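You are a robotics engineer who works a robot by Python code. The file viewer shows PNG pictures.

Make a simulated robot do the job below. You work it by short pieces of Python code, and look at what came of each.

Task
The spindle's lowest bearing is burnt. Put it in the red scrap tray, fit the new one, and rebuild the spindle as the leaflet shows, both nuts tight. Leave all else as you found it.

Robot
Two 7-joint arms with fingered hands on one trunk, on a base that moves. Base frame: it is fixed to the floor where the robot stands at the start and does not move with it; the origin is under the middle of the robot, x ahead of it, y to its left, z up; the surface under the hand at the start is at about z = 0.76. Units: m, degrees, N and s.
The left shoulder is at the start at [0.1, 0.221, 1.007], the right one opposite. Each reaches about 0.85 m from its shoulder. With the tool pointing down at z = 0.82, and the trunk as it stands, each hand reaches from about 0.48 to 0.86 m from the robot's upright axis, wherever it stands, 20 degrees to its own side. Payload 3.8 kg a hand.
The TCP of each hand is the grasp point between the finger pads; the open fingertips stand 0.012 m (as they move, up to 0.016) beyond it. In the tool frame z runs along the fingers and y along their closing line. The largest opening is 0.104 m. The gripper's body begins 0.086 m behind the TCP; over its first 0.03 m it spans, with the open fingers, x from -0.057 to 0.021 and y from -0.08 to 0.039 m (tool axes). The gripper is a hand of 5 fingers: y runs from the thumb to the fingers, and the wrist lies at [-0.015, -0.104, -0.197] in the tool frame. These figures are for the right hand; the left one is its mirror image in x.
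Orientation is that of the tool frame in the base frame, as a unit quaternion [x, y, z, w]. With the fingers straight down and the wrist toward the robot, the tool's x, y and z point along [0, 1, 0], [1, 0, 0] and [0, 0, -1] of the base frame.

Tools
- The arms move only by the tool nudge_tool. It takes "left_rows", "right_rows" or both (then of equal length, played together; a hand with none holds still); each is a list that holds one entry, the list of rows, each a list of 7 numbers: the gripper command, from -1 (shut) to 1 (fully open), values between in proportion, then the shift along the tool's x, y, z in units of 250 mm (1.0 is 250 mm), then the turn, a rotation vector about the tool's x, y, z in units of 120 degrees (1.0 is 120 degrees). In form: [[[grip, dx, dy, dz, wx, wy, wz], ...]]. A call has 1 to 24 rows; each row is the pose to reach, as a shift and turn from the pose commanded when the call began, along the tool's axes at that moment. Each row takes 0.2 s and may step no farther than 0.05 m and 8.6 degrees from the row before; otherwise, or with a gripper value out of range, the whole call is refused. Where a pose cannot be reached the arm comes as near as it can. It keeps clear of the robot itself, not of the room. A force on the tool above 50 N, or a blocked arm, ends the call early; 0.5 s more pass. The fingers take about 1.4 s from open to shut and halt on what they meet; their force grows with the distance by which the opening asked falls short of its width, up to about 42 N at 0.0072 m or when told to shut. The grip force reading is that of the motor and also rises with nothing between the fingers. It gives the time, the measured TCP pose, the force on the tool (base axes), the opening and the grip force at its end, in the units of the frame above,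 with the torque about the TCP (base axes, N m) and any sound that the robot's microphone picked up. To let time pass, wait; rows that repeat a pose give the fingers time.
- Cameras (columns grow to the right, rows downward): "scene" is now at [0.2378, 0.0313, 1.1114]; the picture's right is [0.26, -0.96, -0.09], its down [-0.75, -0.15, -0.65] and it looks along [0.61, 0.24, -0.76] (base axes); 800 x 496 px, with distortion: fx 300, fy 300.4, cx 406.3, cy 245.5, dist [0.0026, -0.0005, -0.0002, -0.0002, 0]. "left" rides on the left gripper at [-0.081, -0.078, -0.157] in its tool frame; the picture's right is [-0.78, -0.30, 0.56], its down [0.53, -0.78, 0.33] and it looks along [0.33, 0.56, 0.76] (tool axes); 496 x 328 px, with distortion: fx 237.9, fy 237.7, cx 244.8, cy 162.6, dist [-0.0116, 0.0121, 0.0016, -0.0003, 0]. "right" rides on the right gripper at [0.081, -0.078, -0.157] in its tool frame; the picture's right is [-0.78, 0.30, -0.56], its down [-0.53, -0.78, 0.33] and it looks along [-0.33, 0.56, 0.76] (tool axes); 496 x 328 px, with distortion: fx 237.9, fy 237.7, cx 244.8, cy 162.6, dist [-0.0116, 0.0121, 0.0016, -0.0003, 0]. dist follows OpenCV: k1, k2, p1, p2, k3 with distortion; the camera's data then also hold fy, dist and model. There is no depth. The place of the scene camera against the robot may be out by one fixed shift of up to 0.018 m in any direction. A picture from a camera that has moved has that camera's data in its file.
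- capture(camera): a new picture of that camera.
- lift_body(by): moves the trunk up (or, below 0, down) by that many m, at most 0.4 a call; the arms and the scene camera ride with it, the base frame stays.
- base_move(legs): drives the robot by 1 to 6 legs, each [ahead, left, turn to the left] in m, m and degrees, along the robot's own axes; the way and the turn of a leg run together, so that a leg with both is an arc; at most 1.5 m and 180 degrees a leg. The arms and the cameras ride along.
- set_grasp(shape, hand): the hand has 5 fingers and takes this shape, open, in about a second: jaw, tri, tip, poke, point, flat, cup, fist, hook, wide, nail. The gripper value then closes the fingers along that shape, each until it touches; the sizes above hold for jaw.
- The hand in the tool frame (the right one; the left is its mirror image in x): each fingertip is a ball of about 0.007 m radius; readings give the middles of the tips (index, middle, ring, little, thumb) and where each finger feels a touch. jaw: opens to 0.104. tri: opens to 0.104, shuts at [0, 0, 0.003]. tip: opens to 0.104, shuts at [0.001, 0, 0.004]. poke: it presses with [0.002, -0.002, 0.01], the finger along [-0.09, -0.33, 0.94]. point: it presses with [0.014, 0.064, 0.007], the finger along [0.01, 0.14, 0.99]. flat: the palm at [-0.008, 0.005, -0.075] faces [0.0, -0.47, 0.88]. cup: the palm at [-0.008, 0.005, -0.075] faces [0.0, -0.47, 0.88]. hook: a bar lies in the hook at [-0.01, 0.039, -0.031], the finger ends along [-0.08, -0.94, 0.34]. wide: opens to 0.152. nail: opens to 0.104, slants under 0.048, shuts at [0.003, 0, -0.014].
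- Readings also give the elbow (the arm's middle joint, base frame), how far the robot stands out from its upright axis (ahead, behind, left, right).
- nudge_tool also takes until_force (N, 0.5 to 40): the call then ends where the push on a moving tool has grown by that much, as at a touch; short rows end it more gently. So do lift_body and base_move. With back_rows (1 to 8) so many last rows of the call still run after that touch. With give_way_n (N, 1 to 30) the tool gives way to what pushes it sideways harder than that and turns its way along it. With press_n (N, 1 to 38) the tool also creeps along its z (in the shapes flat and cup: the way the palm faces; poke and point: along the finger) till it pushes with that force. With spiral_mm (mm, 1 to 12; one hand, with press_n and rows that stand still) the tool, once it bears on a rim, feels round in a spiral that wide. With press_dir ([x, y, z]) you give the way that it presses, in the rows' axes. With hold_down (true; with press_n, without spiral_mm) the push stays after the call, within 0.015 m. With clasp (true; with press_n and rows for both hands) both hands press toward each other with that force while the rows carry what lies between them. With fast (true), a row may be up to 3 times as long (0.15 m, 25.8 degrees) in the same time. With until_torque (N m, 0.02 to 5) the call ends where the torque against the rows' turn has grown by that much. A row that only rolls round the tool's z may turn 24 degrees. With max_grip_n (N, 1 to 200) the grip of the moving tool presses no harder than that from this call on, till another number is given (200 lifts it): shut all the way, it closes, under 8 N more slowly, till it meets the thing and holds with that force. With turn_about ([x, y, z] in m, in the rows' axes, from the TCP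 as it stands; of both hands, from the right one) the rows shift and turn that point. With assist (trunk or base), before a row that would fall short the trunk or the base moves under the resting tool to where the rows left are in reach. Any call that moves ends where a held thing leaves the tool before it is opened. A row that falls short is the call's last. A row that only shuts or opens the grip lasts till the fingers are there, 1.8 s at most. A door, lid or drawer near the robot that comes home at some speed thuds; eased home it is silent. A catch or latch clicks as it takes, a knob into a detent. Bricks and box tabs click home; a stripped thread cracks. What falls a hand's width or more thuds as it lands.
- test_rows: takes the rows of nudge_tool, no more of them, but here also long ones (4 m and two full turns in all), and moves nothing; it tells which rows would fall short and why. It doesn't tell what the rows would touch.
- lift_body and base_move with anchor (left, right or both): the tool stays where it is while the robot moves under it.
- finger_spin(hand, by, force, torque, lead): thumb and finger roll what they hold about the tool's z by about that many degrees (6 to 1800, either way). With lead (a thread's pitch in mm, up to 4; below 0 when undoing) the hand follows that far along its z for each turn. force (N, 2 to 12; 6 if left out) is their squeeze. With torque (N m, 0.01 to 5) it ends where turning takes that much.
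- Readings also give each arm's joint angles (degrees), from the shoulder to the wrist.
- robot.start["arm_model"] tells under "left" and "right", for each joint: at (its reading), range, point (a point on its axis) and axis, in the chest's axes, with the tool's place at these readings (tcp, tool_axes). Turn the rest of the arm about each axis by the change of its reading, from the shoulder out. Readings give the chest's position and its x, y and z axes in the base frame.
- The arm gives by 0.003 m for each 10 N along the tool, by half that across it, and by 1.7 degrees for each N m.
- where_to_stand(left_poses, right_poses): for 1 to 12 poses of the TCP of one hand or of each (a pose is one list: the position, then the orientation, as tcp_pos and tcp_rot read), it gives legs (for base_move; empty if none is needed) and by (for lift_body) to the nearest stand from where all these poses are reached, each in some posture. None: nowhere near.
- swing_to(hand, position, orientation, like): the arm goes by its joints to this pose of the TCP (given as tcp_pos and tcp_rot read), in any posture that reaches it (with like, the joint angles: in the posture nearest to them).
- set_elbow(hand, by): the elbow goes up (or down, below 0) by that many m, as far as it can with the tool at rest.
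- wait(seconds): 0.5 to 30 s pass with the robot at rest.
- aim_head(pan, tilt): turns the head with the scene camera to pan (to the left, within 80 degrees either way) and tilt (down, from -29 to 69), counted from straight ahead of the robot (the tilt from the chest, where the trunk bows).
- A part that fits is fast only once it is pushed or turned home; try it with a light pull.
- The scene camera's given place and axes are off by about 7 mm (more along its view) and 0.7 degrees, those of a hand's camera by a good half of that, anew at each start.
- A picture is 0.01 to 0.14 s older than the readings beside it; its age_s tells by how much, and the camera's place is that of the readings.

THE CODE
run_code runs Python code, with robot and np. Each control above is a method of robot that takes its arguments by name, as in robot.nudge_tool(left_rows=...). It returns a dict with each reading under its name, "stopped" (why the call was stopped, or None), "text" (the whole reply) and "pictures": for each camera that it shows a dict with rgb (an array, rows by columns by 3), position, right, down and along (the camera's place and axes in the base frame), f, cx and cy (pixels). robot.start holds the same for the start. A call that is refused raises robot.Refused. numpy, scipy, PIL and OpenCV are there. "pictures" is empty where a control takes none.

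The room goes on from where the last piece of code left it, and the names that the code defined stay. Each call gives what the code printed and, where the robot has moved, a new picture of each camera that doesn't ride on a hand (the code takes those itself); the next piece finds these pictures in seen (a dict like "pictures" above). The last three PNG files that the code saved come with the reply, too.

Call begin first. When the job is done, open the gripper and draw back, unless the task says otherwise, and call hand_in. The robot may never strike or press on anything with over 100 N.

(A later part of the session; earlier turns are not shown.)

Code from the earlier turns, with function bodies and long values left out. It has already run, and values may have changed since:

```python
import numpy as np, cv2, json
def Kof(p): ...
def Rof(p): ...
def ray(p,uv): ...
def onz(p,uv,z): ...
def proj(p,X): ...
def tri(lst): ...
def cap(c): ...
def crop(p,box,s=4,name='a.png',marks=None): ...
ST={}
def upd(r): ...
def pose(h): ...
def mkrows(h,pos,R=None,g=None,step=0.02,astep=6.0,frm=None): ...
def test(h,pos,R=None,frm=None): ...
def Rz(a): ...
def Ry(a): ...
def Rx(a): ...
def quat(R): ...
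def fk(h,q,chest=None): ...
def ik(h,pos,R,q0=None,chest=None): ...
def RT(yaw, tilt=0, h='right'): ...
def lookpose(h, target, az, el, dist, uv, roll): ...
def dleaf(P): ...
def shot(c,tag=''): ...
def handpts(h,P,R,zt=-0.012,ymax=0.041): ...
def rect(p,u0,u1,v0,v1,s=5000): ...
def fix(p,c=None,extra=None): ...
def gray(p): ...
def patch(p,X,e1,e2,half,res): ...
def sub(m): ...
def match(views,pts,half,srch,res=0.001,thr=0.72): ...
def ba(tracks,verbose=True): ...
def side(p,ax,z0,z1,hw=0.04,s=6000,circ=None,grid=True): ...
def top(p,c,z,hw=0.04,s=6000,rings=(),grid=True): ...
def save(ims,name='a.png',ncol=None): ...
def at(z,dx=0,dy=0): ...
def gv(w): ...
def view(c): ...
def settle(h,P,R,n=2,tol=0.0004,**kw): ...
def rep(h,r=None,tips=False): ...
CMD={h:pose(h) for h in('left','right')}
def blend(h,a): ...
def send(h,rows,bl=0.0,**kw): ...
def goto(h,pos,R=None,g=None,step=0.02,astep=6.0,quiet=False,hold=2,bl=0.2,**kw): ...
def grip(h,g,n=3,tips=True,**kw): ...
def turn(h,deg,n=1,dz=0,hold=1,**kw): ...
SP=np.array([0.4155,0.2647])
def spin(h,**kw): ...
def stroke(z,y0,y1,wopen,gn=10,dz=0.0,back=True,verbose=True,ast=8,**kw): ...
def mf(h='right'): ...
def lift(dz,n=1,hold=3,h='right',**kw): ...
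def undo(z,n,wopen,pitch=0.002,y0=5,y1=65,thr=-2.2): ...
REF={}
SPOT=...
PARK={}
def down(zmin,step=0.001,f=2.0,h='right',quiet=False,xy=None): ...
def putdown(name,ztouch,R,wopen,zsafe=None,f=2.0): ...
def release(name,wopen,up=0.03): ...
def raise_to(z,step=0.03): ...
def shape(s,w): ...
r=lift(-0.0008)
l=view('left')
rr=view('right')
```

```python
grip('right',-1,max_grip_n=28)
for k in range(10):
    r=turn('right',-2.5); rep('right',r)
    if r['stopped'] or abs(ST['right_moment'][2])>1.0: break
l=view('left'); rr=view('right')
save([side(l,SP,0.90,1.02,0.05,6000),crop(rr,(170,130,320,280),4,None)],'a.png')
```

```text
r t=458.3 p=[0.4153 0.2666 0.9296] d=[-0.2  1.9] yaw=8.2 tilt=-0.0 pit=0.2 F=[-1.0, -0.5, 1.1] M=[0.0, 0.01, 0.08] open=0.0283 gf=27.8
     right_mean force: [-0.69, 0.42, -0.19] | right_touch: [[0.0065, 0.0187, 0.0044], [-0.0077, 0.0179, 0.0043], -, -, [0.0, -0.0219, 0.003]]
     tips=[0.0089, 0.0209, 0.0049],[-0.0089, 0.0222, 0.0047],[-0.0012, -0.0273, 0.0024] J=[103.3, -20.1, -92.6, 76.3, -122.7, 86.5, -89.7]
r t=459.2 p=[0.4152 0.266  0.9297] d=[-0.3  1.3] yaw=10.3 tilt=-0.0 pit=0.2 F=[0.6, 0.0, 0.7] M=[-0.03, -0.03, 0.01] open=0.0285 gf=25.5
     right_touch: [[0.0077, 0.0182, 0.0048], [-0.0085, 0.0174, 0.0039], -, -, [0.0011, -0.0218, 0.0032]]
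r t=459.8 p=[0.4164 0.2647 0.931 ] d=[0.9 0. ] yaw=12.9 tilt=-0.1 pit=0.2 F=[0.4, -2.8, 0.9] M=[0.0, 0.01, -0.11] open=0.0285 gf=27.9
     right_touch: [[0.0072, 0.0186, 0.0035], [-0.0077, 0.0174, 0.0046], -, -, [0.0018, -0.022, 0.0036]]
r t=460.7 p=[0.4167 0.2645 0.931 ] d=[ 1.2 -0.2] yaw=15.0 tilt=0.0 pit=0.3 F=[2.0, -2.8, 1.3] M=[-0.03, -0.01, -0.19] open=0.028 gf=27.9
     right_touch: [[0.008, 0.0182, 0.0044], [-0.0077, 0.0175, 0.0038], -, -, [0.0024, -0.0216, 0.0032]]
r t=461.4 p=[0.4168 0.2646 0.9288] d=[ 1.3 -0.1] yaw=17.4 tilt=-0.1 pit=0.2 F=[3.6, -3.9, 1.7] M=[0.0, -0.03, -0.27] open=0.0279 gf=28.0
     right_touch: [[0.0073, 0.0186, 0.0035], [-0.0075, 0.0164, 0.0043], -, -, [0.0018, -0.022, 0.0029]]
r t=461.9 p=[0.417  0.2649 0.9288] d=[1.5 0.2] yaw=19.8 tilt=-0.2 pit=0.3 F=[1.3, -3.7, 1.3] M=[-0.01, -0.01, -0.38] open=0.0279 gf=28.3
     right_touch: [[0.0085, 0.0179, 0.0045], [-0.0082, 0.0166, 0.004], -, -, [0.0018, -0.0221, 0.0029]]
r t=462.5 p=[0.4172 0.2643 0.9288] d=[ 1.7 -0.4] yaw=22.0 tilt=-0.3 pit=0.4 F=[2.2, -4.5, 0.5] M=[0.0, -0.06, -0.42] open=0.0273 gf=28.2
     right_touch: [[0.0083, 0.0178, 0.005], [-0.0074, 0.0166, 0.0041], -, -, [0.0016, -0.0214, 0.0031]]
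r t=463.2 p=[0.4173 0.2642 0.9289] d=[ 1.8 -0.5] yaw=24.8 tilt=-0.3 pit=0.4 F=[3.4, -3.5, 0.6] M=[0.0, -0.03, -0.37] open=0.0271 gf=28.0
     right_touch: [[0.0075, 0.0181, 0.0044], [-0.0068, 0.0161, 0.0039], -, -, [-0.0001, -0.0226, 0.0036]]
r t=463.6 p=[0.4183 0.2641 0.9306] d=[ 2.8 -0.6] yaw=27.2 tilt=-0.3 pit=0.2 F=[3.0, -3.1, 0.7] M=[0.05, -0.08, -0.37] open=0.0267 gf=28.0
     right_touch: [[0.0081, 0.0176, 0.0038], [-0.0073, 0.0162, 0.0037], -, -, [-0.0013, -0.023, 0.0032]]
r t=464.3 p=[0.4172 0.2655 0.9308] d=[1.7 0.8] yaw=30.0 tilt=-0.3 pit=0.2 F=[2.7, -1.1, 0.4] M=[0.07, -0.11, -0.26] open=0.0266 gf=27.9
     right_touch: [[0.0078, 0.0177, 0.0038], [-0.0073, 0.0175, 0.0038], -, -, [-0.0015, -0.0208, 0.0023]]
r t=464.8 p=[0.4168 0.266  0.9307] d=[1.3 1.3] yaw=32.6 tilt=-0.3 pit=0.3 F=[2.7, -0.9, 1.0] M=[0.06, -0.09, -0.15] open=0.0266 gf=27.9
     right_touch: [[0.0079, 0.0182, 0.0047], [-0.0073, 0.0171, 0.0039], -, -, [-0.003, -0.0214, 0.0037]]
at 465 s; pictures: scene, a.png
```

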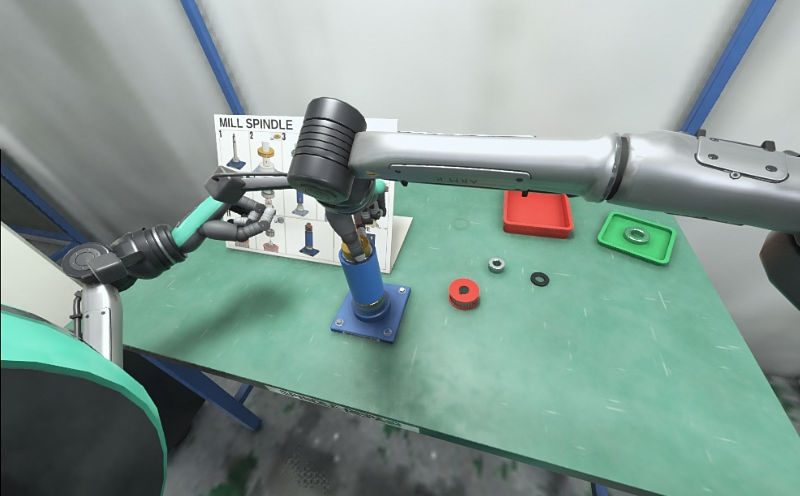

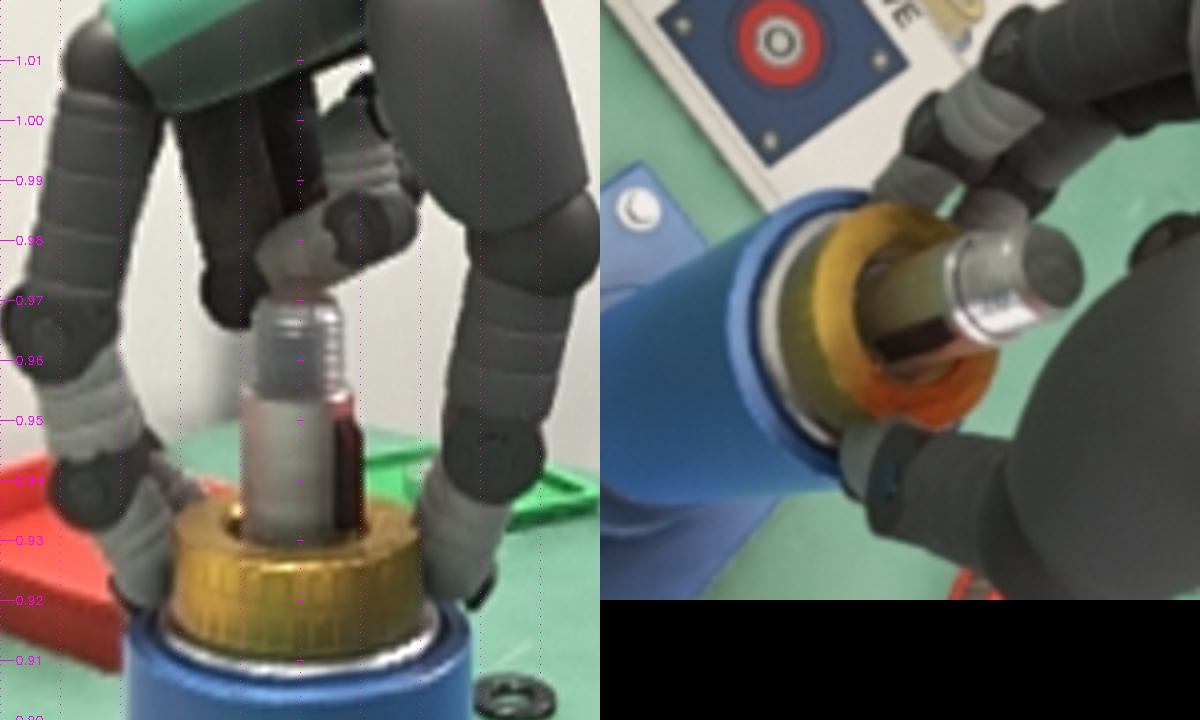

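```python
grip('right',gv(0.054),n=2,tips=False)
zn,s=undo(0.9318,14,0.054,y0=6,y1=66); print(zn,s)
l=view('left'); rr=view('right')
save([side(l,SP,0.90,1.02,0.05,6000),crop(rr,(170,130,320,280),4,None)],'a.png')
```

```text
r t=466.5 p=[0.4157 0.266  0.929 ] d=[0.2 1.3] yaw=32.9 tilt=-0.4 pit=0.1 F=[-0.1, -0.2, 0.2] M=[0.0, -0.03, 0.0] open=0.0544 gf=0.0
     right_mean force: [1.23, -0.43, 0.39]
0 0.9321 F [-0.27  0.82 -0.35] pull 0.0045000000000000005 [ 0.46  0.68 -6.68] Mz -0.04 [0.0086, 0.0186, 0.004] [0.0015, -0.0211, 0.0022] None
1 0.9325 F [ 2.39  1.2  -0.02] pull 0.0025 [ 1.45  0.83 -4.5 ] Mz -0.06 [0.0079, 0.0201, 0.0035] [-0.0001, -0.0202, 0.0027] None
2 0.9328 F [ 0.93  2.88 -0.56] pull 0.0045000000000000005 [ 1.67  1.39 -5.48] Mz -0.07 [0.0079, 0.0193, 0.0045] [0.0016, -0.0214, 0.0024] None
3 0.9331 F [ 0.42 -0.19  0.22] pull 0.0025 [ 1.05  0.75 -4.1 ] Mz -0.05 [0.009, 0.0191, 0.0036] [0.0008, -0.0213, 0.003] None
4 0.9335 F [2.41 1.85 0.09] pull 0.0025 [ 1.44  1.38 -3.76] Mz -0.04 [0.0079, 0.0202, 0.0042] [0.0006, -0.0211, 0.0031] None
5 0.9338 F [ 1.43  1.3  -0.12] pull 0.0025 [ 2.6   3.43 -2.75] Mz -0.04 [0.0082, 0.0202, 0.0046] [0.0008, -0.0213, 0.0031] None
6 0.9341 F [-0.58 -0.09 -0.18] pull 0.0025 [ 0.45  0.6  -3.29] Mz -0.06 [0.0077, 0.0196, 0.0039] [0.0006, -0.0213, 0.0028] None
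7 0.9345 F [1.18 2.2  0.3 ] pull 0.0045000000000000005 [ 2.62  2.46 -4.15] Mz -0.06 [0.0069, 0.0199, 0.0057] [-0.0003, -0.0208, 0.0031] None
8 0.9348 F [0.66 0.13 0.76] pull 0.0025 [ 1.3   2.07 -4.49] Mz -0.07 [0.0078, 0.0201, 0.0034] [0.0004, -0.0198, 0.0029] None
9 0.9351 F [ 0.44  0.14 -0.16] pull 0.0025 [ 0.94  1.23 -3.29] Mz -0.07 [0.0067, 0.0199, 0.0031] [-0.0001, -0.0203, 0.0027] None
10 0.9355 F [1.5  1.33 0.35] pull 0.0025 [ 1.4   1.15 -4.38] Mz -0.01 [0.0066, 0.0208, 0.0042] [0.0004, -0.0195, 0.0026] None
11 0.9358 F [-0.72  0.32 -0.18] pull 0.0025 [ 0.51  0.6  -3.76] Mz -0.03 [0.0068, 0.0205, 0.0043] [0.0, -0.0194, 0.0026] None
12 0.9361 F [ 0.59  3.09 -0.72] pull 0.0025 [ 1.2   2.37 -3.24] Mz -0.04 [0.0077, 0.0199, 0.0041] [-0.0001, -0.0196, 0.0039] None
13 0.9365 F [0.6  2.56 0.42] pull 0.0045000000000000005 [ 1.06  3.77 -4.96] Mz -0.05 [0.007, 0.0202, 0.0034] [0.0001, -0.021, 0.0033] None
0.9364666666666661 on
at 596 s; pictures: scene, a.png
```

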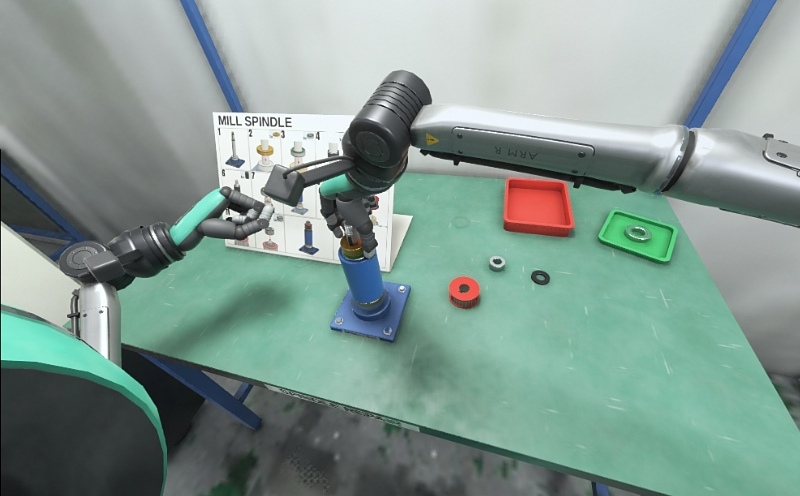

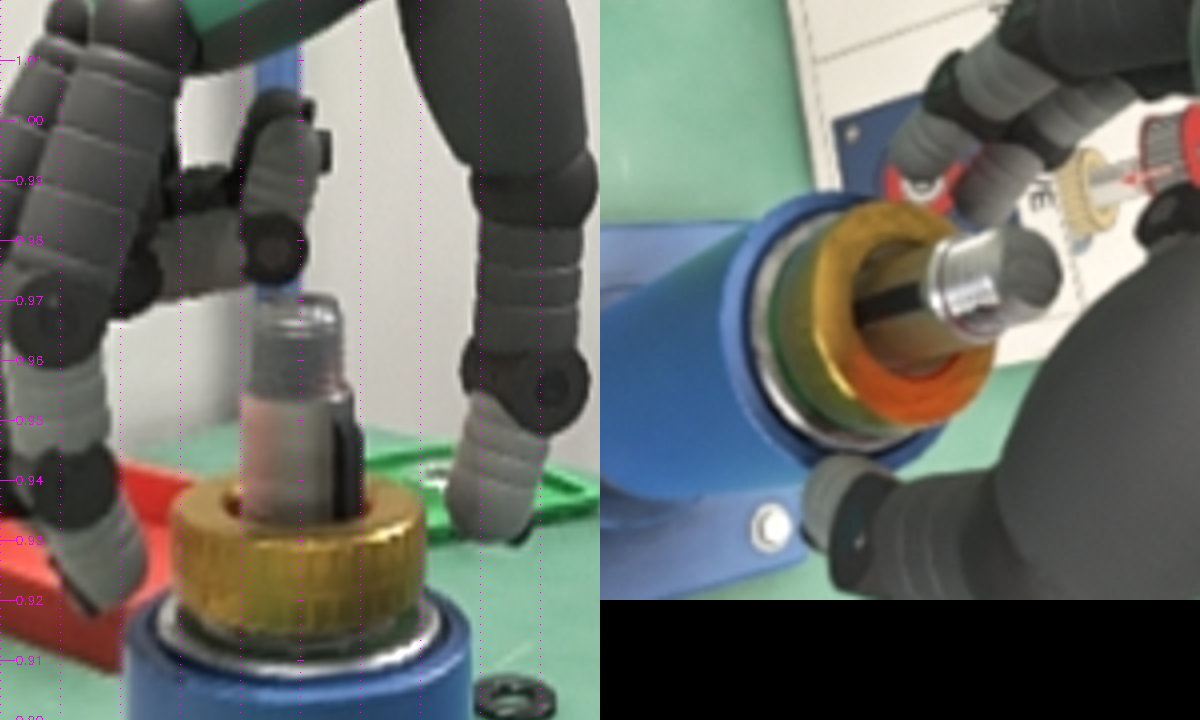

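```python
zn,s=undo(0.9358,16,0.054,y0=6,y1=66); print(zn,s)
l=view('left'); rr=view('right')
save([side(l,SP,0.90,1.02,0.05,6000),crop(rr,(170,130,320,280),4,None)],'a.png')
```

```text
0 0.9361 F [1.57 2.09 0.09] pull 0.0025 [ 1.5   2.78 -4.07] Mz -0.05 [0.0074, 0.0204, 0.0036] [-0.001, -0.0199, 0.004] None
1 0.9365 F [2.15 1.04 0.45] pull 0.0025 [ 2.8   3.19 -3.5 ] Mz -0.04 [0.0067, 0.0194, 0.0038] [-0.0004, -0.0204, 0.0031] None
2 0.9368 F [ 0.47  3.67 -0.73] pull 0.0025 [ 1.23  3.6  -4.23] Mz -0.02 [0.0074, 0.0202, 0.0045] [0.0007, -0.0198, 0.0028] None
3 0.9371 F [2.74 1.91 0.1 ] pull 0.0025 [ 3.2   2.82 -3.36] Mz -0.03 [0.007, 0.0201, 0.0039] [-0.0012, -0.0214, 0.0032] None
4 0.9375 F [ 0.88  3.15 -0.03] pull 0.0025 [ 1.15  3.03 -2.84] Mz -0.04 [0.0075, 0.019, 0.0049] [-0.001, -0.0209, 0.0029] None
5 0.9378 F [1.04 2.12 0.79] pull 0.0025 [ 1.34  2.2  -2.74] Mz -0.05 [0.0072, 0.02, 0.004] [0.0001, -0.0195, 0.0033] None
6 0.9381 F [ 1.78  3.57 -0.35] pull 0.0025 [ 2.19  3.13 -2.82] Mz -0.08 [0.0065, 0.0202, 0.0037] [0.0001, -0.0201, 0.0024] None
7 0.9385 F [2.83 3.5  0.1 ] pull 0.0025 [ 2.74  4.19 -4.41] Mz -0.06 [0.0067, 0.0201, 0.0049] [0.0001, -0.0205, 0.0026] None
8 0.9388 F [-0.04  3.42  0.1 ] pull 0.0025 [-1.18  1.63 -3.65] Mz -0.04 [0.0072, 0.0199, 0.0039] [0.0002, -0.0213, 0.0033] None
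9 0.9391 F [0.66 1.36 0.28] pull 0.0045000000000000005 [ 0.08 -0.18 -1.38] Mz -0.02 [0.0075, 0.021, 0.0044] [-0.0005, -0.0214, 0.0026] None
0.9391333333333329 free?
at 690 s; pictures: scene, a.png
```

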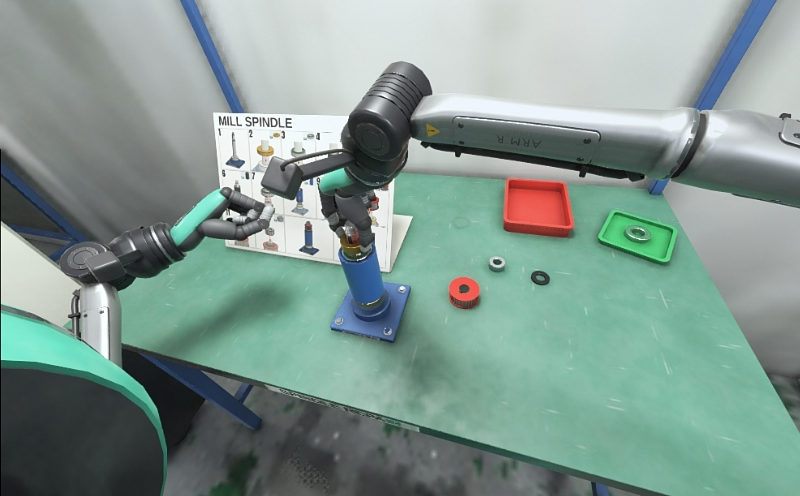

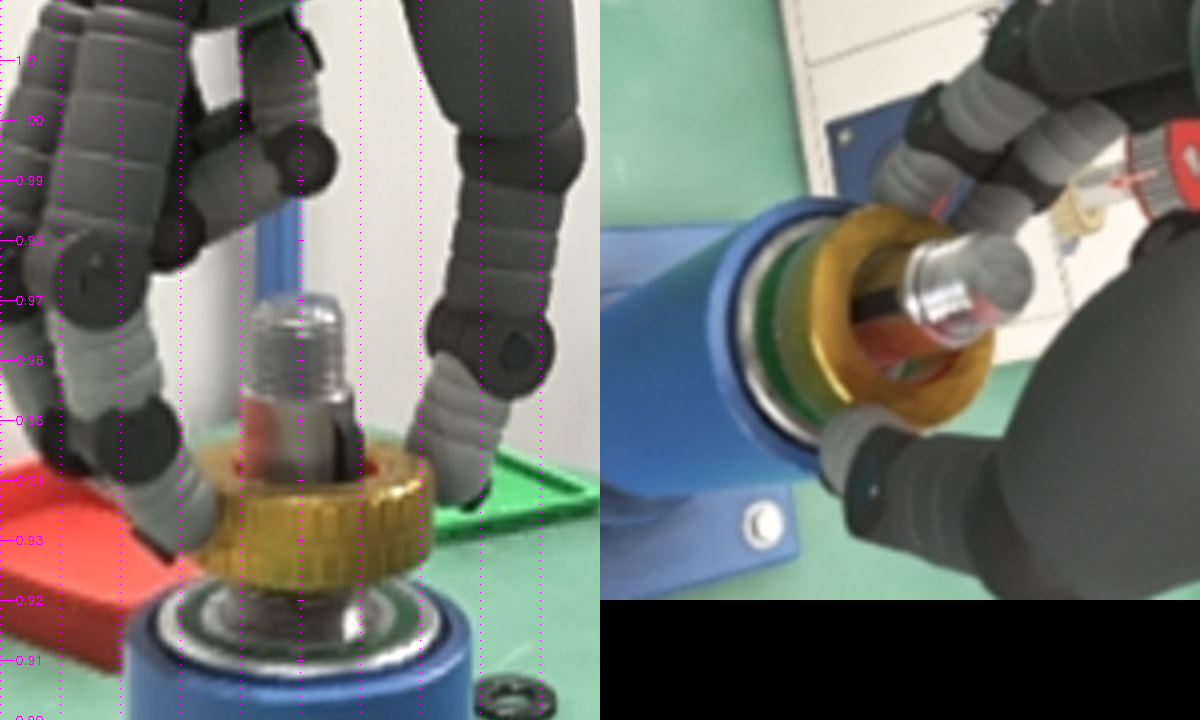

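```python
REF['bnut_free']=dict(cmd=CMD['right'],img=rr,left=l)
r=goto('right',at(0.992,0.0003,0.0007),step=0.003,until_force=5)
l=view('left'); REF['bnut']=view('right')
if not r['stopped']:
    raise_to(1.02,0.01)
    r=putdown('bnut',0.7755,RT(10,0),0.056,f=2.5)
save([side(l,SP,0.90,1.02,0.05,6000),crop(PARK['bnut']['held'],(170,130,320,280),4,None)],'a.png')
```

```text
r t=693.7 p=[0.4159 0.2651 0.9933] d=[0.4 0.4] yaw=66.0 tilt=0.1 pit=0.1 F=[0.3, 0.5, -1.6] M=[0.01, -0.02, 0.0] open=0.0338 gf=10.1
     right_mean force: [0.15, -0.06, -0.92] | right_touch: [[0.007, 0.0193, 0.0039], [-0.0057, 0.0188, 0.0045], -, -, [0.0005, -0.0208, 0.003]]
r t=704.3 p=[0.5055 0.0201 0.7746] d=[  90.  -244.6] yaw=10.2 tilt=0.0 pit=0.0 F=[-0.1, 0.2, -0.7] M=[-0.03, -0.01, 0.02] open=0.034 gf=10.2 STOP=stopped in row 12 (right hand): the force on the tool changed by as much as was asked; the commanded pose now lies on the row's line, as far along as the tool got
     right_touch: [[0.0066, 0.0197, 0.0035], [-0.0069, 0.0198, 0.004], -, -, [0.0004, -0.0214, 0.0029]] | stopped in row 12 (right hand): the force on the tool changed by as much as was asked; the commanded pose now lies on the row's line, as far along as the tool got
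r t=705.0 p=[0.505  0.0199 0.7744] d=[  89.5 -244.8] yaw=10.2 tilt=0.0 pit=0.0 F=[1.1, 0.8, 0.2] M=[-0.01, -0.03, -0.04] open=0.034 gf=10.6
     right_mean force: [0.42, 0.09, -0.13] | right_touch: [[0.0065, 0.0202, 0.0034], [-0.0072, 0.0195, 0.0042], -, -, [-0.0005, -0.0206, 0.0032]]
     tips=[0.009, 0.0234, 0.0035],[-0.0093, 0.0226, 0.0041],[0.0001, -0.0258, 0.0025] J=[101.0, 21.3, -116.5, 103.5, -137.0, 59.7, -86.8]
at 705 s; pictures: scene, a.png
```

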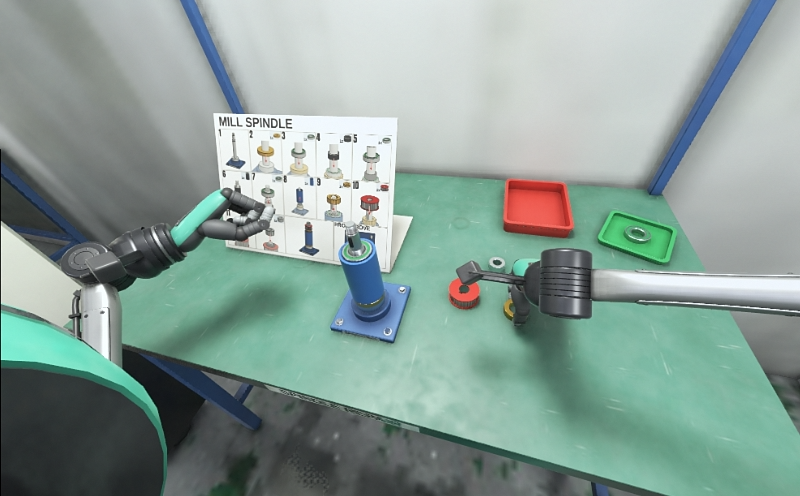

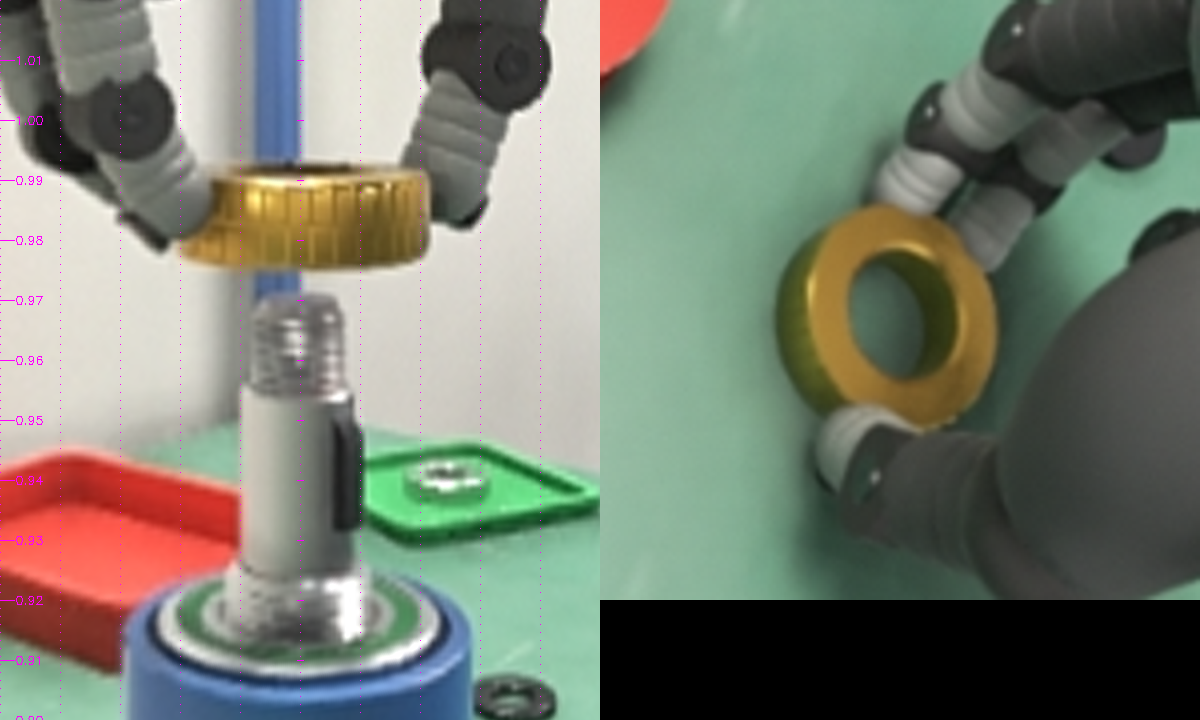

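```python
r=lift(-0.0006); PARK['bnut']['P']=CMD['right'][0].copy()
release('bnut',0.056,up=0.035)
raise_to(1.02)
SP=np.array([0.4158,0.2652])
goto('right',at(1.02),RT(40,0),step=0.03,g=gv(0.074))
goto('right',at(0.95),RT(40,0),step=0.012)
REF['housing_before']=view('right')
goto('right',at(0.910),RT(40,0),step=0.005,until_force=4)
grip('right',-1,max_grip_n=18,n=4)
REF['housing_on']=dict(cmd=CMD['right'],img=view('right'))
l0=view('left')
for k in range(2):
    r=lift(0.008,n=4,until_force=10); rep('right',r)
    if r['stopped']: break
l=view('left'); rr=view('right')
save([side(l0,SP,0.79,1.0,0.05,4000),side(l,SP,0.79,1.0,0.05,4000),crop(rr,(150,130,320,290),4,None)],'a.png')
```

```text
r t=707.5 p=[0.5042 0.0192 0.7739] d=[  88.7 -245.5] yaw=10.2 tilt=0.0 pit=0.0 F=[-0.4, 0.1, 0.4] M=[0.03, 0.0, -0.01] open=0.0556 gf=0.0
     right_mean force: [0.56, 0.22, 0.28]
r t=709.2 p=[0.5049 0.0199 0.8083] d=[  89.4 -244.8] yaw=10.2 tilt=0.0 pit=0.0 F=[-0.7, 1.5, 0.5] M=[0.0, 0.02, -0.01] open=0.0556 gf=0.1
     right_mean force: [-0.27, -0.16, -0.01]
r t=713.9 p=[0.4161 0.2653 1.0189] d=[0.3 0.1] yaw=39.9 tilt=-0.1 pit=0.2 F=[0.2, 0.2, -0.7] M=[0.01, 0.01, 0.05] open=0.0745 gf=0.1
     right_mean force: [0.17, 0.51, 0.01]
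r t=715.7 p=[0.4163 0.2662 0.9478] d=[0.5 1. ] yaw=39.8 tilt=0.1 pit=-0.0 F=[0.0, -0.2, 1.0] M=[-0.02, 0.0, -0.01] open=0.0745 gf=0.0
     right_mean force: [0.25, 0.32, -0.29]
r t=718.0 p=[0.416  0.2655 0.9093] d=[0.2 0.3] yaw=39.8 tilt=0.1 pit=-0.0 F=[-0.7, 0.5, 0.1] M=[-0.04, 0.01, -0.01] open=0.0745 gf=0.1
     right_mean force: [-0.27, -0.26, 0.02]
r t=720.1 p=[0.4165 0.2655 0.9088] d=[0.7 0.3] yaw=39.8 tilt=0.1 pit=-0.2 F=[0.4, -0.3, 0.4] M=[-0.02, 0.06, 0.0] open=0.0478 gf=17.7
     right_mean force: [0.45, 0.04, -0.08] | right_touch: [[0.0083, 0.0261, 0.0043], [-0.008, 0.0257, 0.0045], -, -, [0.001, -0.0305, 0.0027]]
     tips=[0.009, 0.0295, 0.0035],[-0.0091, 0.029, 0.0039],[-0.0004, -0.0346, 0.0026] J=[99.8, -9.9, -92.5, 84.4, -121.4, 67.4, -118.6]
r t=721.6 p=[0.4175 0.2649 0.9163] d=[ 1.7 -0.3] yaw=39.9 tilt=-0.2 pit=-0.1 F=[0.6, -0.3, -4.7] M=[0.0, 0.0, -0.01] open=0.0473 gf=18.5
     right_mean force: [-0.16, -0.17, -5.1] | right_touch: [[0.0086, 0.0264, 0.0038], [-0.0072, 0.0246, 0.0037], -, -, [0.0011, -0.03, 0.0032]]
r t=723.2 p=[0.4166 0.2645 0.926 ] d=[ 0.8 -0.7] yaw=39.9 tilt=0.1 pit=-0.2 F=[0.2, 0.4, -4.6] M=[0.0, -0.03, -0.01] open=0.0455 gf=17.8
     right_mean force: [-0.21, 0.19, -4.92] | right_touch: [[0.0083, 0.026, 0.004], [-0.0079, 0.0257, 0.0042], -, -, [0.0024, -0.0303, 0.0025]]
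at 723 s; pictures: scene, a.png
```

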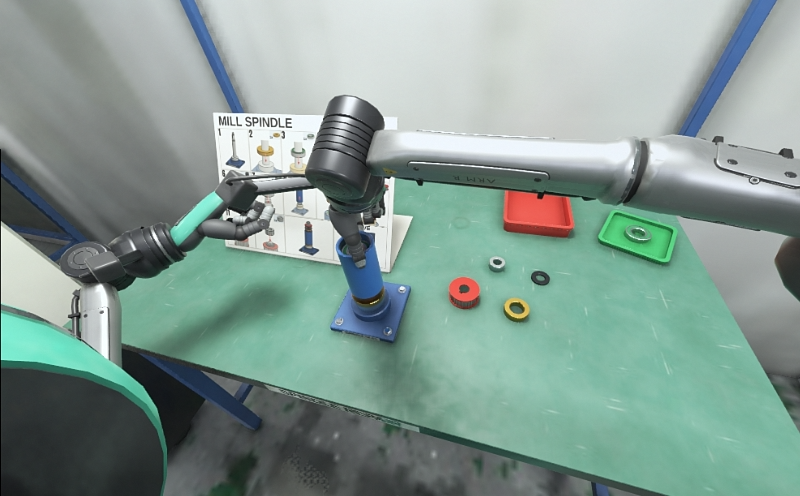

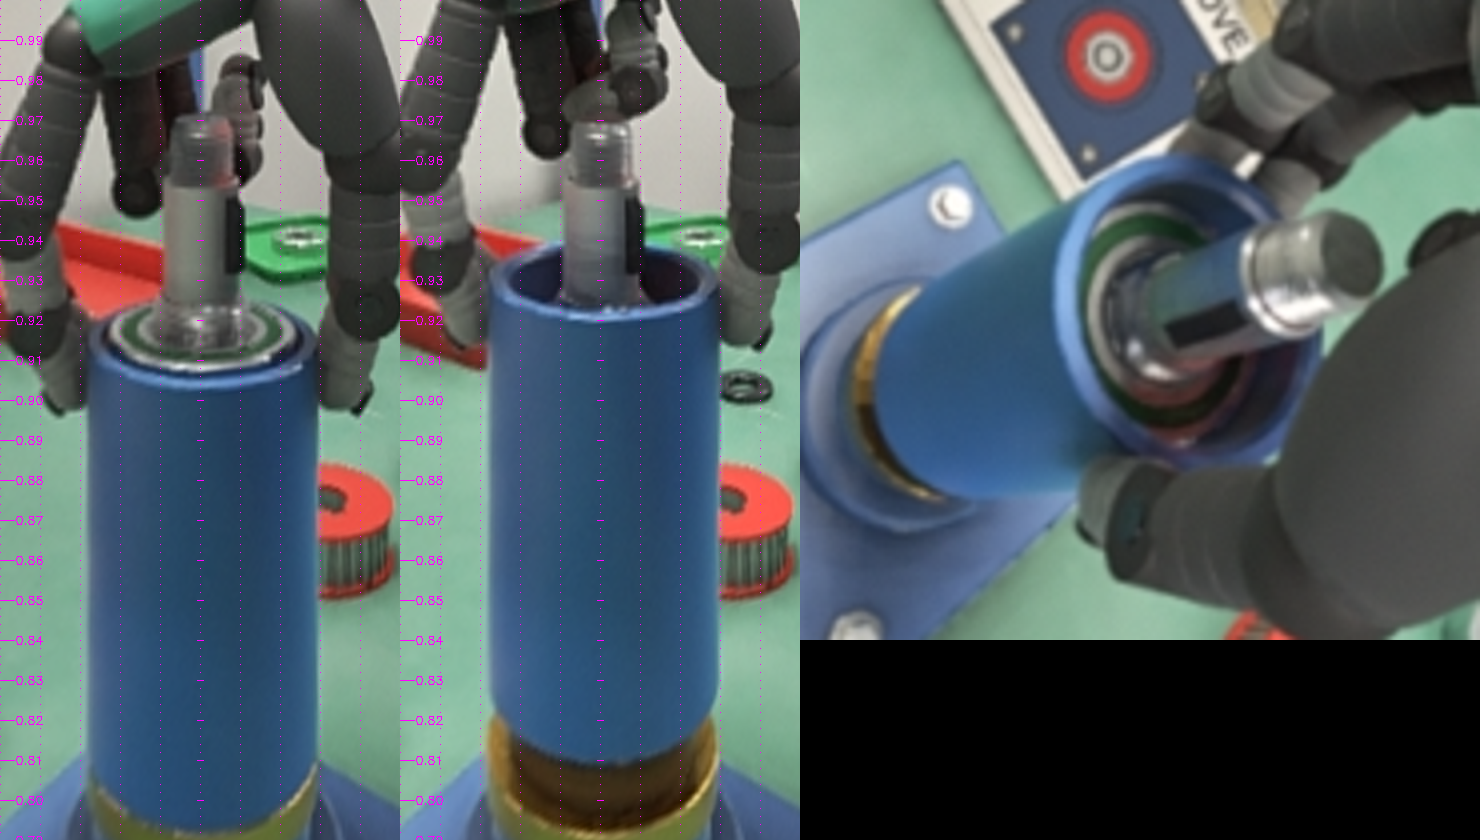

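```python
for z in(0.945,0.965,0.985,1.005,1.025):
    r=goto('right',at(z),step=0.003,until_force=4,hold=3,bl=0.1)
    if r['stopped']: break
l=view('left'); rr=view('right')
save([side(l,SP,0.79,1.05,0.05,4000),crop(rr,(150,130,320,290),4,None)],'a.png')
```

```text
r t=725.4 p=[0.4158 0.2653 0.9442] d=[0.  0.1] yaw=39.9 tilt=0.1 pit=-0.2 F=[-0.5, -1.3, -5.4] M=[0.01, 0.01, -0.02] open=0.0455 gf=18.2
     right_mean force: [-0.26, 0.13, -5.19] | right_touch: [[0.0084, 0.0263, 0.004], [-0.0082, 0.0252, 0.0038], -, -, [0.0016, -0.03, 0.0034]]
r t=727.6 p=[0.4159 0.2644 0.9644] d=[ 0.1 -0.8] yaw=39.9 tilt=0.1 pit=-0.2 F=[0.9, 0.0, -5.5] M=[0.01, -0.04, 0.0] open=0.0455 gf=18.1
     right_mean force: [-0.02, 0.26, -4.9] | right_touch: [[0.0078, 0.026, 0.0042], [-0.008, 0.0254, 0.0041], -, -, [0.0017, -0.0297, 0.003]]
r t=730.1 p=[0.4172 0.2662 0.9858] d=[1.4 1. ] yaw=39.9 tilt=0.1 pit=-0.2 F=[0.4, 0.2, -5.3] M=[-0.01, -0.01, -0.01] open=0.0454 gf=18.1
     right_mean force: [-0.15, -0.21, -5.18] | right_touch: [[0.008, 0.026, 0.004], [-0.0077, 0.0253, 0.0044], -, -, [0.002, -0.0297, 0.0027]]
r t=732.2 p=[0.418  0.2651 1.0048] d=[ 2.2 -0.1] yaw=39.9 tilt=0.1 pit=-0.2 F=[-0.2, -0.1, -4.9] M=[0.02, 0.0, 0.0] open=0.0454 gf=18.3
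     right_mean force: [0.23, 0.05, -5.33] | right_touch: [[0.0077, 0.0253, 0.0041], [-0.0079, 0.0254, 0.0044], -, -, [0.0031, -0.0305, 0.0028]]
r t=734.4 p=[0.4154 0.2654 1.0237] d=[-0.4  0.2] yaw=39.9 tilt=0.1 pit=-0.2 F=[0.1, 0.4, -4.3] M=[-0.01, 0.01, 0.0] open=0.0454 gf=18.0
     right_mean force: [-0.22, -0.13, -4.82] | right_touch: [[0.0084, 0.0264, 0.0041], [-0.0076, 0.0254, 0.0042], -, -, [0.001, -0.0303, 0.0027]]
at 734 s; pictures: scene, a.png
```

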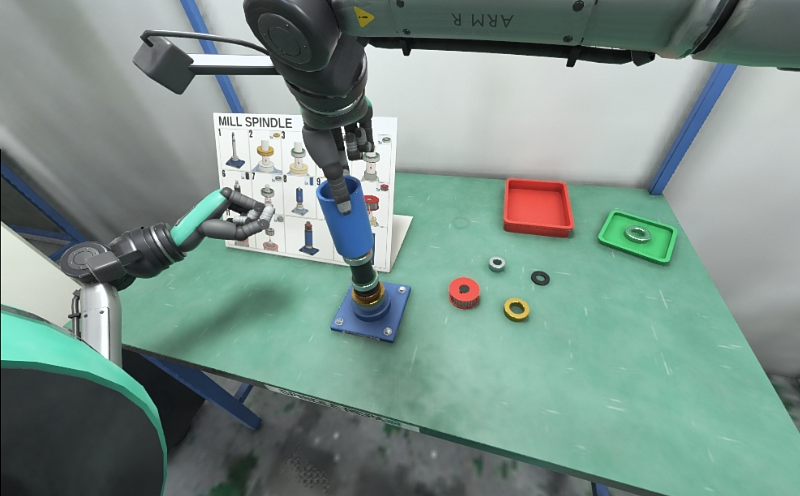

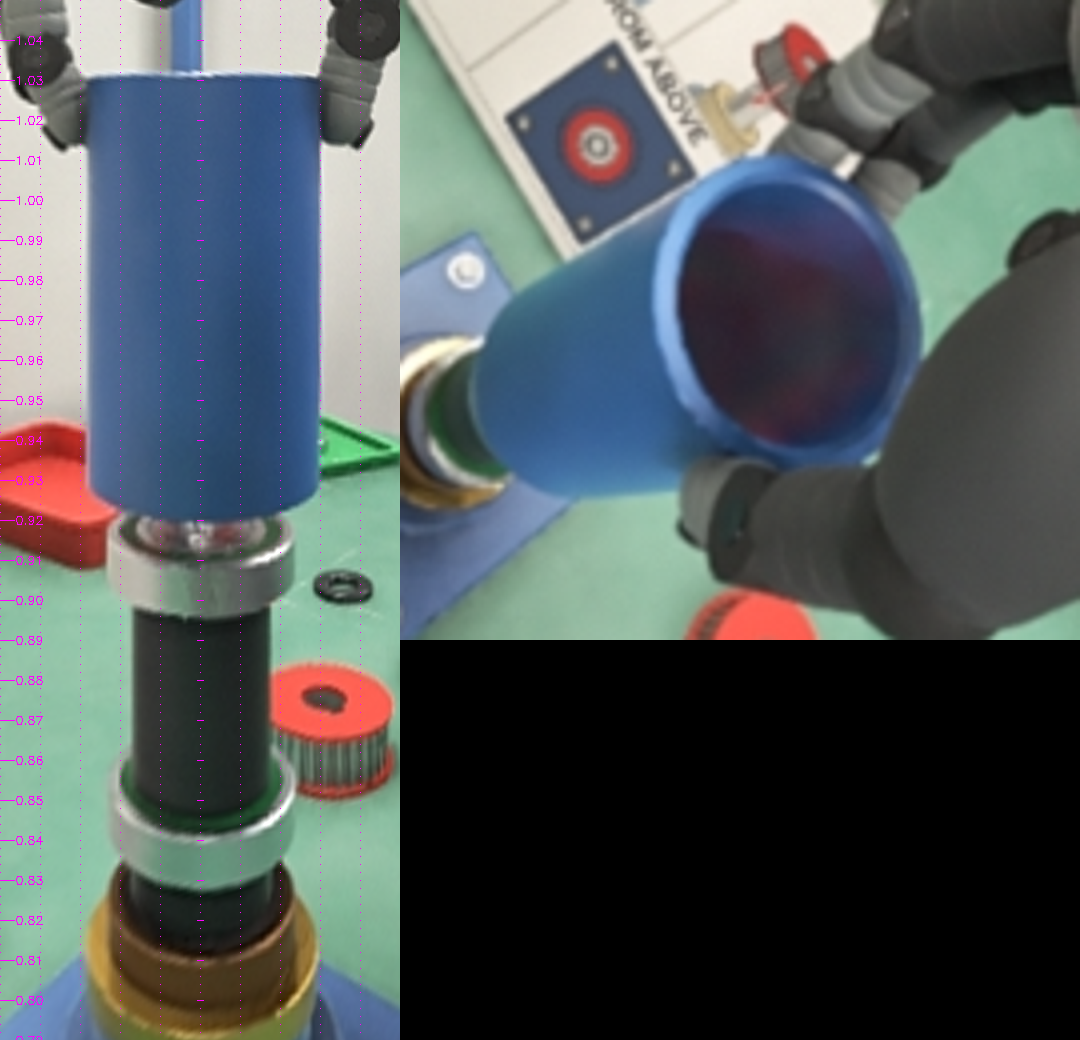

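```python
REF['housing_mid']=dict(cmd=CMD['right'],img=rr,left=l)
r=goto('right',at(1.09),step=0.006,until_force=5)
REF['housing']=view('right')
goto('right',[0.51,0.185,1.09],RT(25,0),step=0.015)
goto('right',[0.58,0.185,0.96],RT(20,0),step=0.015)
r=putdown('housing',0.858,RT(20,0),0.074,zsafe=0.92,f=4)
save([crop(PARK['housing']['held'],(150,130,320,290),4,None)],'a.png')
```

```text
r t=737.6 p=[0.4165 0.2663 1.0895] d=[0.7 1.1] yaw=39.8 tilt=0.0 pit=-0.3 F=[-0.2, -0.1, -4.4] M=[-0.03, 0.02, -0.03] open=0.0455 gf=18.2
     right_mean force: [-0.11, -0.07, -5.04] | right_touch: [[0.0077, 0.0257, 0.0041], [-0.0082, 0.0249, 0.0038], -, -, [0.0015, -0.0298, 0.0029]]
r t=740.1 p=[0.5103 0.1862 1.0906] d=[ 94.5 -79. ] yaw=24.9 tilt=0.1 pit=-0.1 F=[0.3, -0.1, -5.1] M=[-0.05, 0.02, 0.03] open=0.0455 gf=17.5
     right_mean force: [0.13, 0.34, -4.94] | right_touch: [[0.0075, 0.0263, 0.004], [-0.0075, 0.0247, 0.0042], -, -, [0.0016, -0.0298, 0.0028]]
r t=743.1 p=[0.5793 0.185  0.959 ] d=[163.5 -80.2] yaw=20.4 tilt=-0.3 pit=0.0 F=[0.5, 0.0, -5.0] M=[-0.02, -0.04, 0.01] open=0.0452 gf=17.9
     right_mean force: [-0.01, -0.06, -5.12] | right_touch: [[0.0078, 0.0269, 0.003], [-0.0086, 0.0243, 0.0035], -, -, [0.0028, -0.0293, 0.0023]]
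r t=749.9 p=[0.6003 0.1853 0.8567] d=[184.5 -79.9] yaw=19.8 tilt=-0.3 pit=0.0 F=[0.3, -0.7, -2.1] M=[0.01, -0.06, 0.02] open=0.0449 gf=18.5
     right_touch: [[0.0076, 0.0268, 0.0041], [-0.0078, 0.0254, 0.0038], -, -, [0.0011, -0.0291, 0.0024]]
r t=750.6 p=[0.6002 0.1853 0.8567] d=[184.4 -79.9] yaw=19.8 tilt=-0.3 pit=0.0 F=[0.9, -0.3, -1.8] M=[-0.03, 0.0, -0.02] open=0.0449 gf=18.4
     right_mean force: [0.81, -0.93, -2.16] | right_touch: [[0.0079, 0.0267, 0.004], [-0.0079, 0.0249, 0.0045], -, -, [0.0017, -0.0288, 0.0033]]
     tips=[0.0096, 0.0306, 0.0041],[-0.0091, 0.029, 0.0039],[0.0004, -0.0339, 0.003] J=[94.0, -9.1, -94.7, 55.2, -122.3, 59.4, -125.3]
at 751 s; pictures: scene, a.png
```

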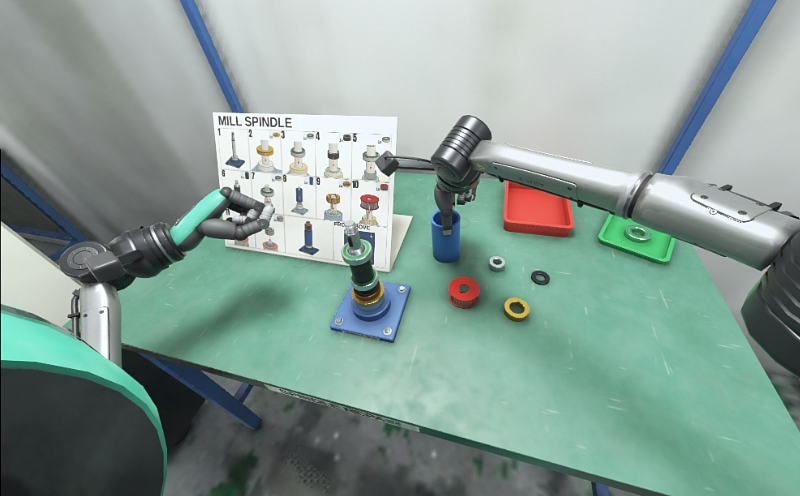

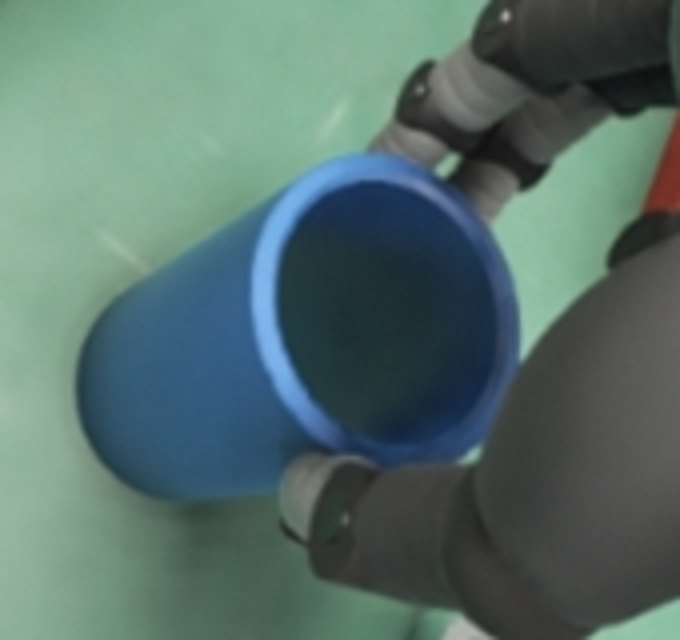

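```python
r=lift(-0.001); rep('right',r); PARK['housing']['P']=np.array([*SPOT['housing'],0.857])
release('housing',0.074,up=0.04)
goto('right',[0.54,0.185,1.02],step=0.025,quiet=True,hold=0,bl=0)
goto('right',at(1.02),RT(40,0),step=0.025,g=gv(0.064))
goto('right',at(0.95),RT(40,0),step=0.012)
lb=view('left')
goto('right',at(0.918),RT(40,0),step=0.005,until_force=4)
grip('right',-1,max_grip_n=12,n=4)
l=view('left'); rr=view('right'); REF['b3_on']=dict(cmd=CMD['right'],img=rr)
save([side(lb,SP,0.79,0.98,0.04,6000,circ=[(0.0235,0.918),(0.0235,0.906),(0.0235,0.852),(0.0235,0.84),(0.0235,0.825),(0.0235,0.813)]),side(l,SP,0.79,0.98,0.04,6000),crop(rr,(150,130,320,290),4,None)],'a.png')
```

```text
r t=751.5 p=[0.6003 0.185  0.8563] d=[184.5 -80.2] yaw=19.6 tilt=-0.2 pit=0.1 F=[0.6, -3.4, 0.7] M=[-0.04, -0.01, 0.02] open=0.0449 gf=18.2
     right_mean force: [0.95, -1.69, 0.34] | right_touch: [[0.0087, 0.0276, 0.0037], [-0.0077, 0.0251, 0.0042], -, -, [0.0014, -0.0292, 0.0031]]
r t=754.7 p=[0.6003 0.1849 0.8567] d=[184.5 -80.3] yaw=19.8 tilt=-0.2 pit=-0.1 F=[-0.4, 0.2, 0.9] M=[-0.02, -0.04, -0.01] open=0.0752 gf=0.2
     right_mean force: [0.23, -0.29, -0.63]
r t=756.6 p=[0.6003 0.1847 0.8937] d=[184.5 -80.5] yaw=19.8 tilt=-0.2 pit=-0.1 F=[0.1, -0.6, 0.1] M=[0.0, 0.03, -0.02] open=0.0752 gf=0.0
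     right_mean force: [-0.18, 0.34, -0.28]
r t=760.2 p=[0.4152 0.2651 1.0181] d=[-0.6 -0.1] yaw=39.8 tilt=0.0 pit=0.1 F=[0.3, 0.2, 0.7] M=[0.0, 0.03, 0.02] open=0.0636 gf=0.0
     right_mean force: [-0.15, -0.11, 0.1]
r t=761.9 p=[0.4162 0.264  0.9511] d=[ 0.4 -1.2] yaw=40.2 tilt=0.2 pit=0.1 F=[0.3, 0.1, -0.4] M=[0.01, -0.05, -0.01] open=0.0636 gf=0.1
     right_mean force: [0.01, -0.25, 0.06]
r t=763.9 p=[0.4165 0.264  0.9186] d=[ 0.7 -1.2] yaw=40.4 tilt=0.0 pit=0.1 F=[0.7, -0.3, 0.2] M=[-0.01, 0.0, 0.02] open=0.0636 gf=0.1
     right_mean force: [-0.16, 0.23, 0.38]
r t=766.1 p=[0.4166 0.2639 0.9184] d=[ 0.8 -1.3] yaw=40.2 tilt=0.0 pit=0.1 F=[0.4, -0.3, 0.3] M=[0.03, 0.02, -0.02] open=0.0382 gf=11.7
     right_mean force: [0.07, -0.03, -0.09] | right_touch: [[0.0086, 0.0212, 0.0035], [-0.0067, 0.0194, 0.0043], -, -, [0.0011, -0.0241, 0.0034]]
     tips=[0.0093, 0.0254, 0.0035],[-0.0081, 0.0251, 0.0031],[-0.0005, -0.0295, 0.0026] J=[102.6, -9.6, -93.2, 84.9, -119.1, 66.4, -118.0]
at 766 s; pictures: scene, a.png
```

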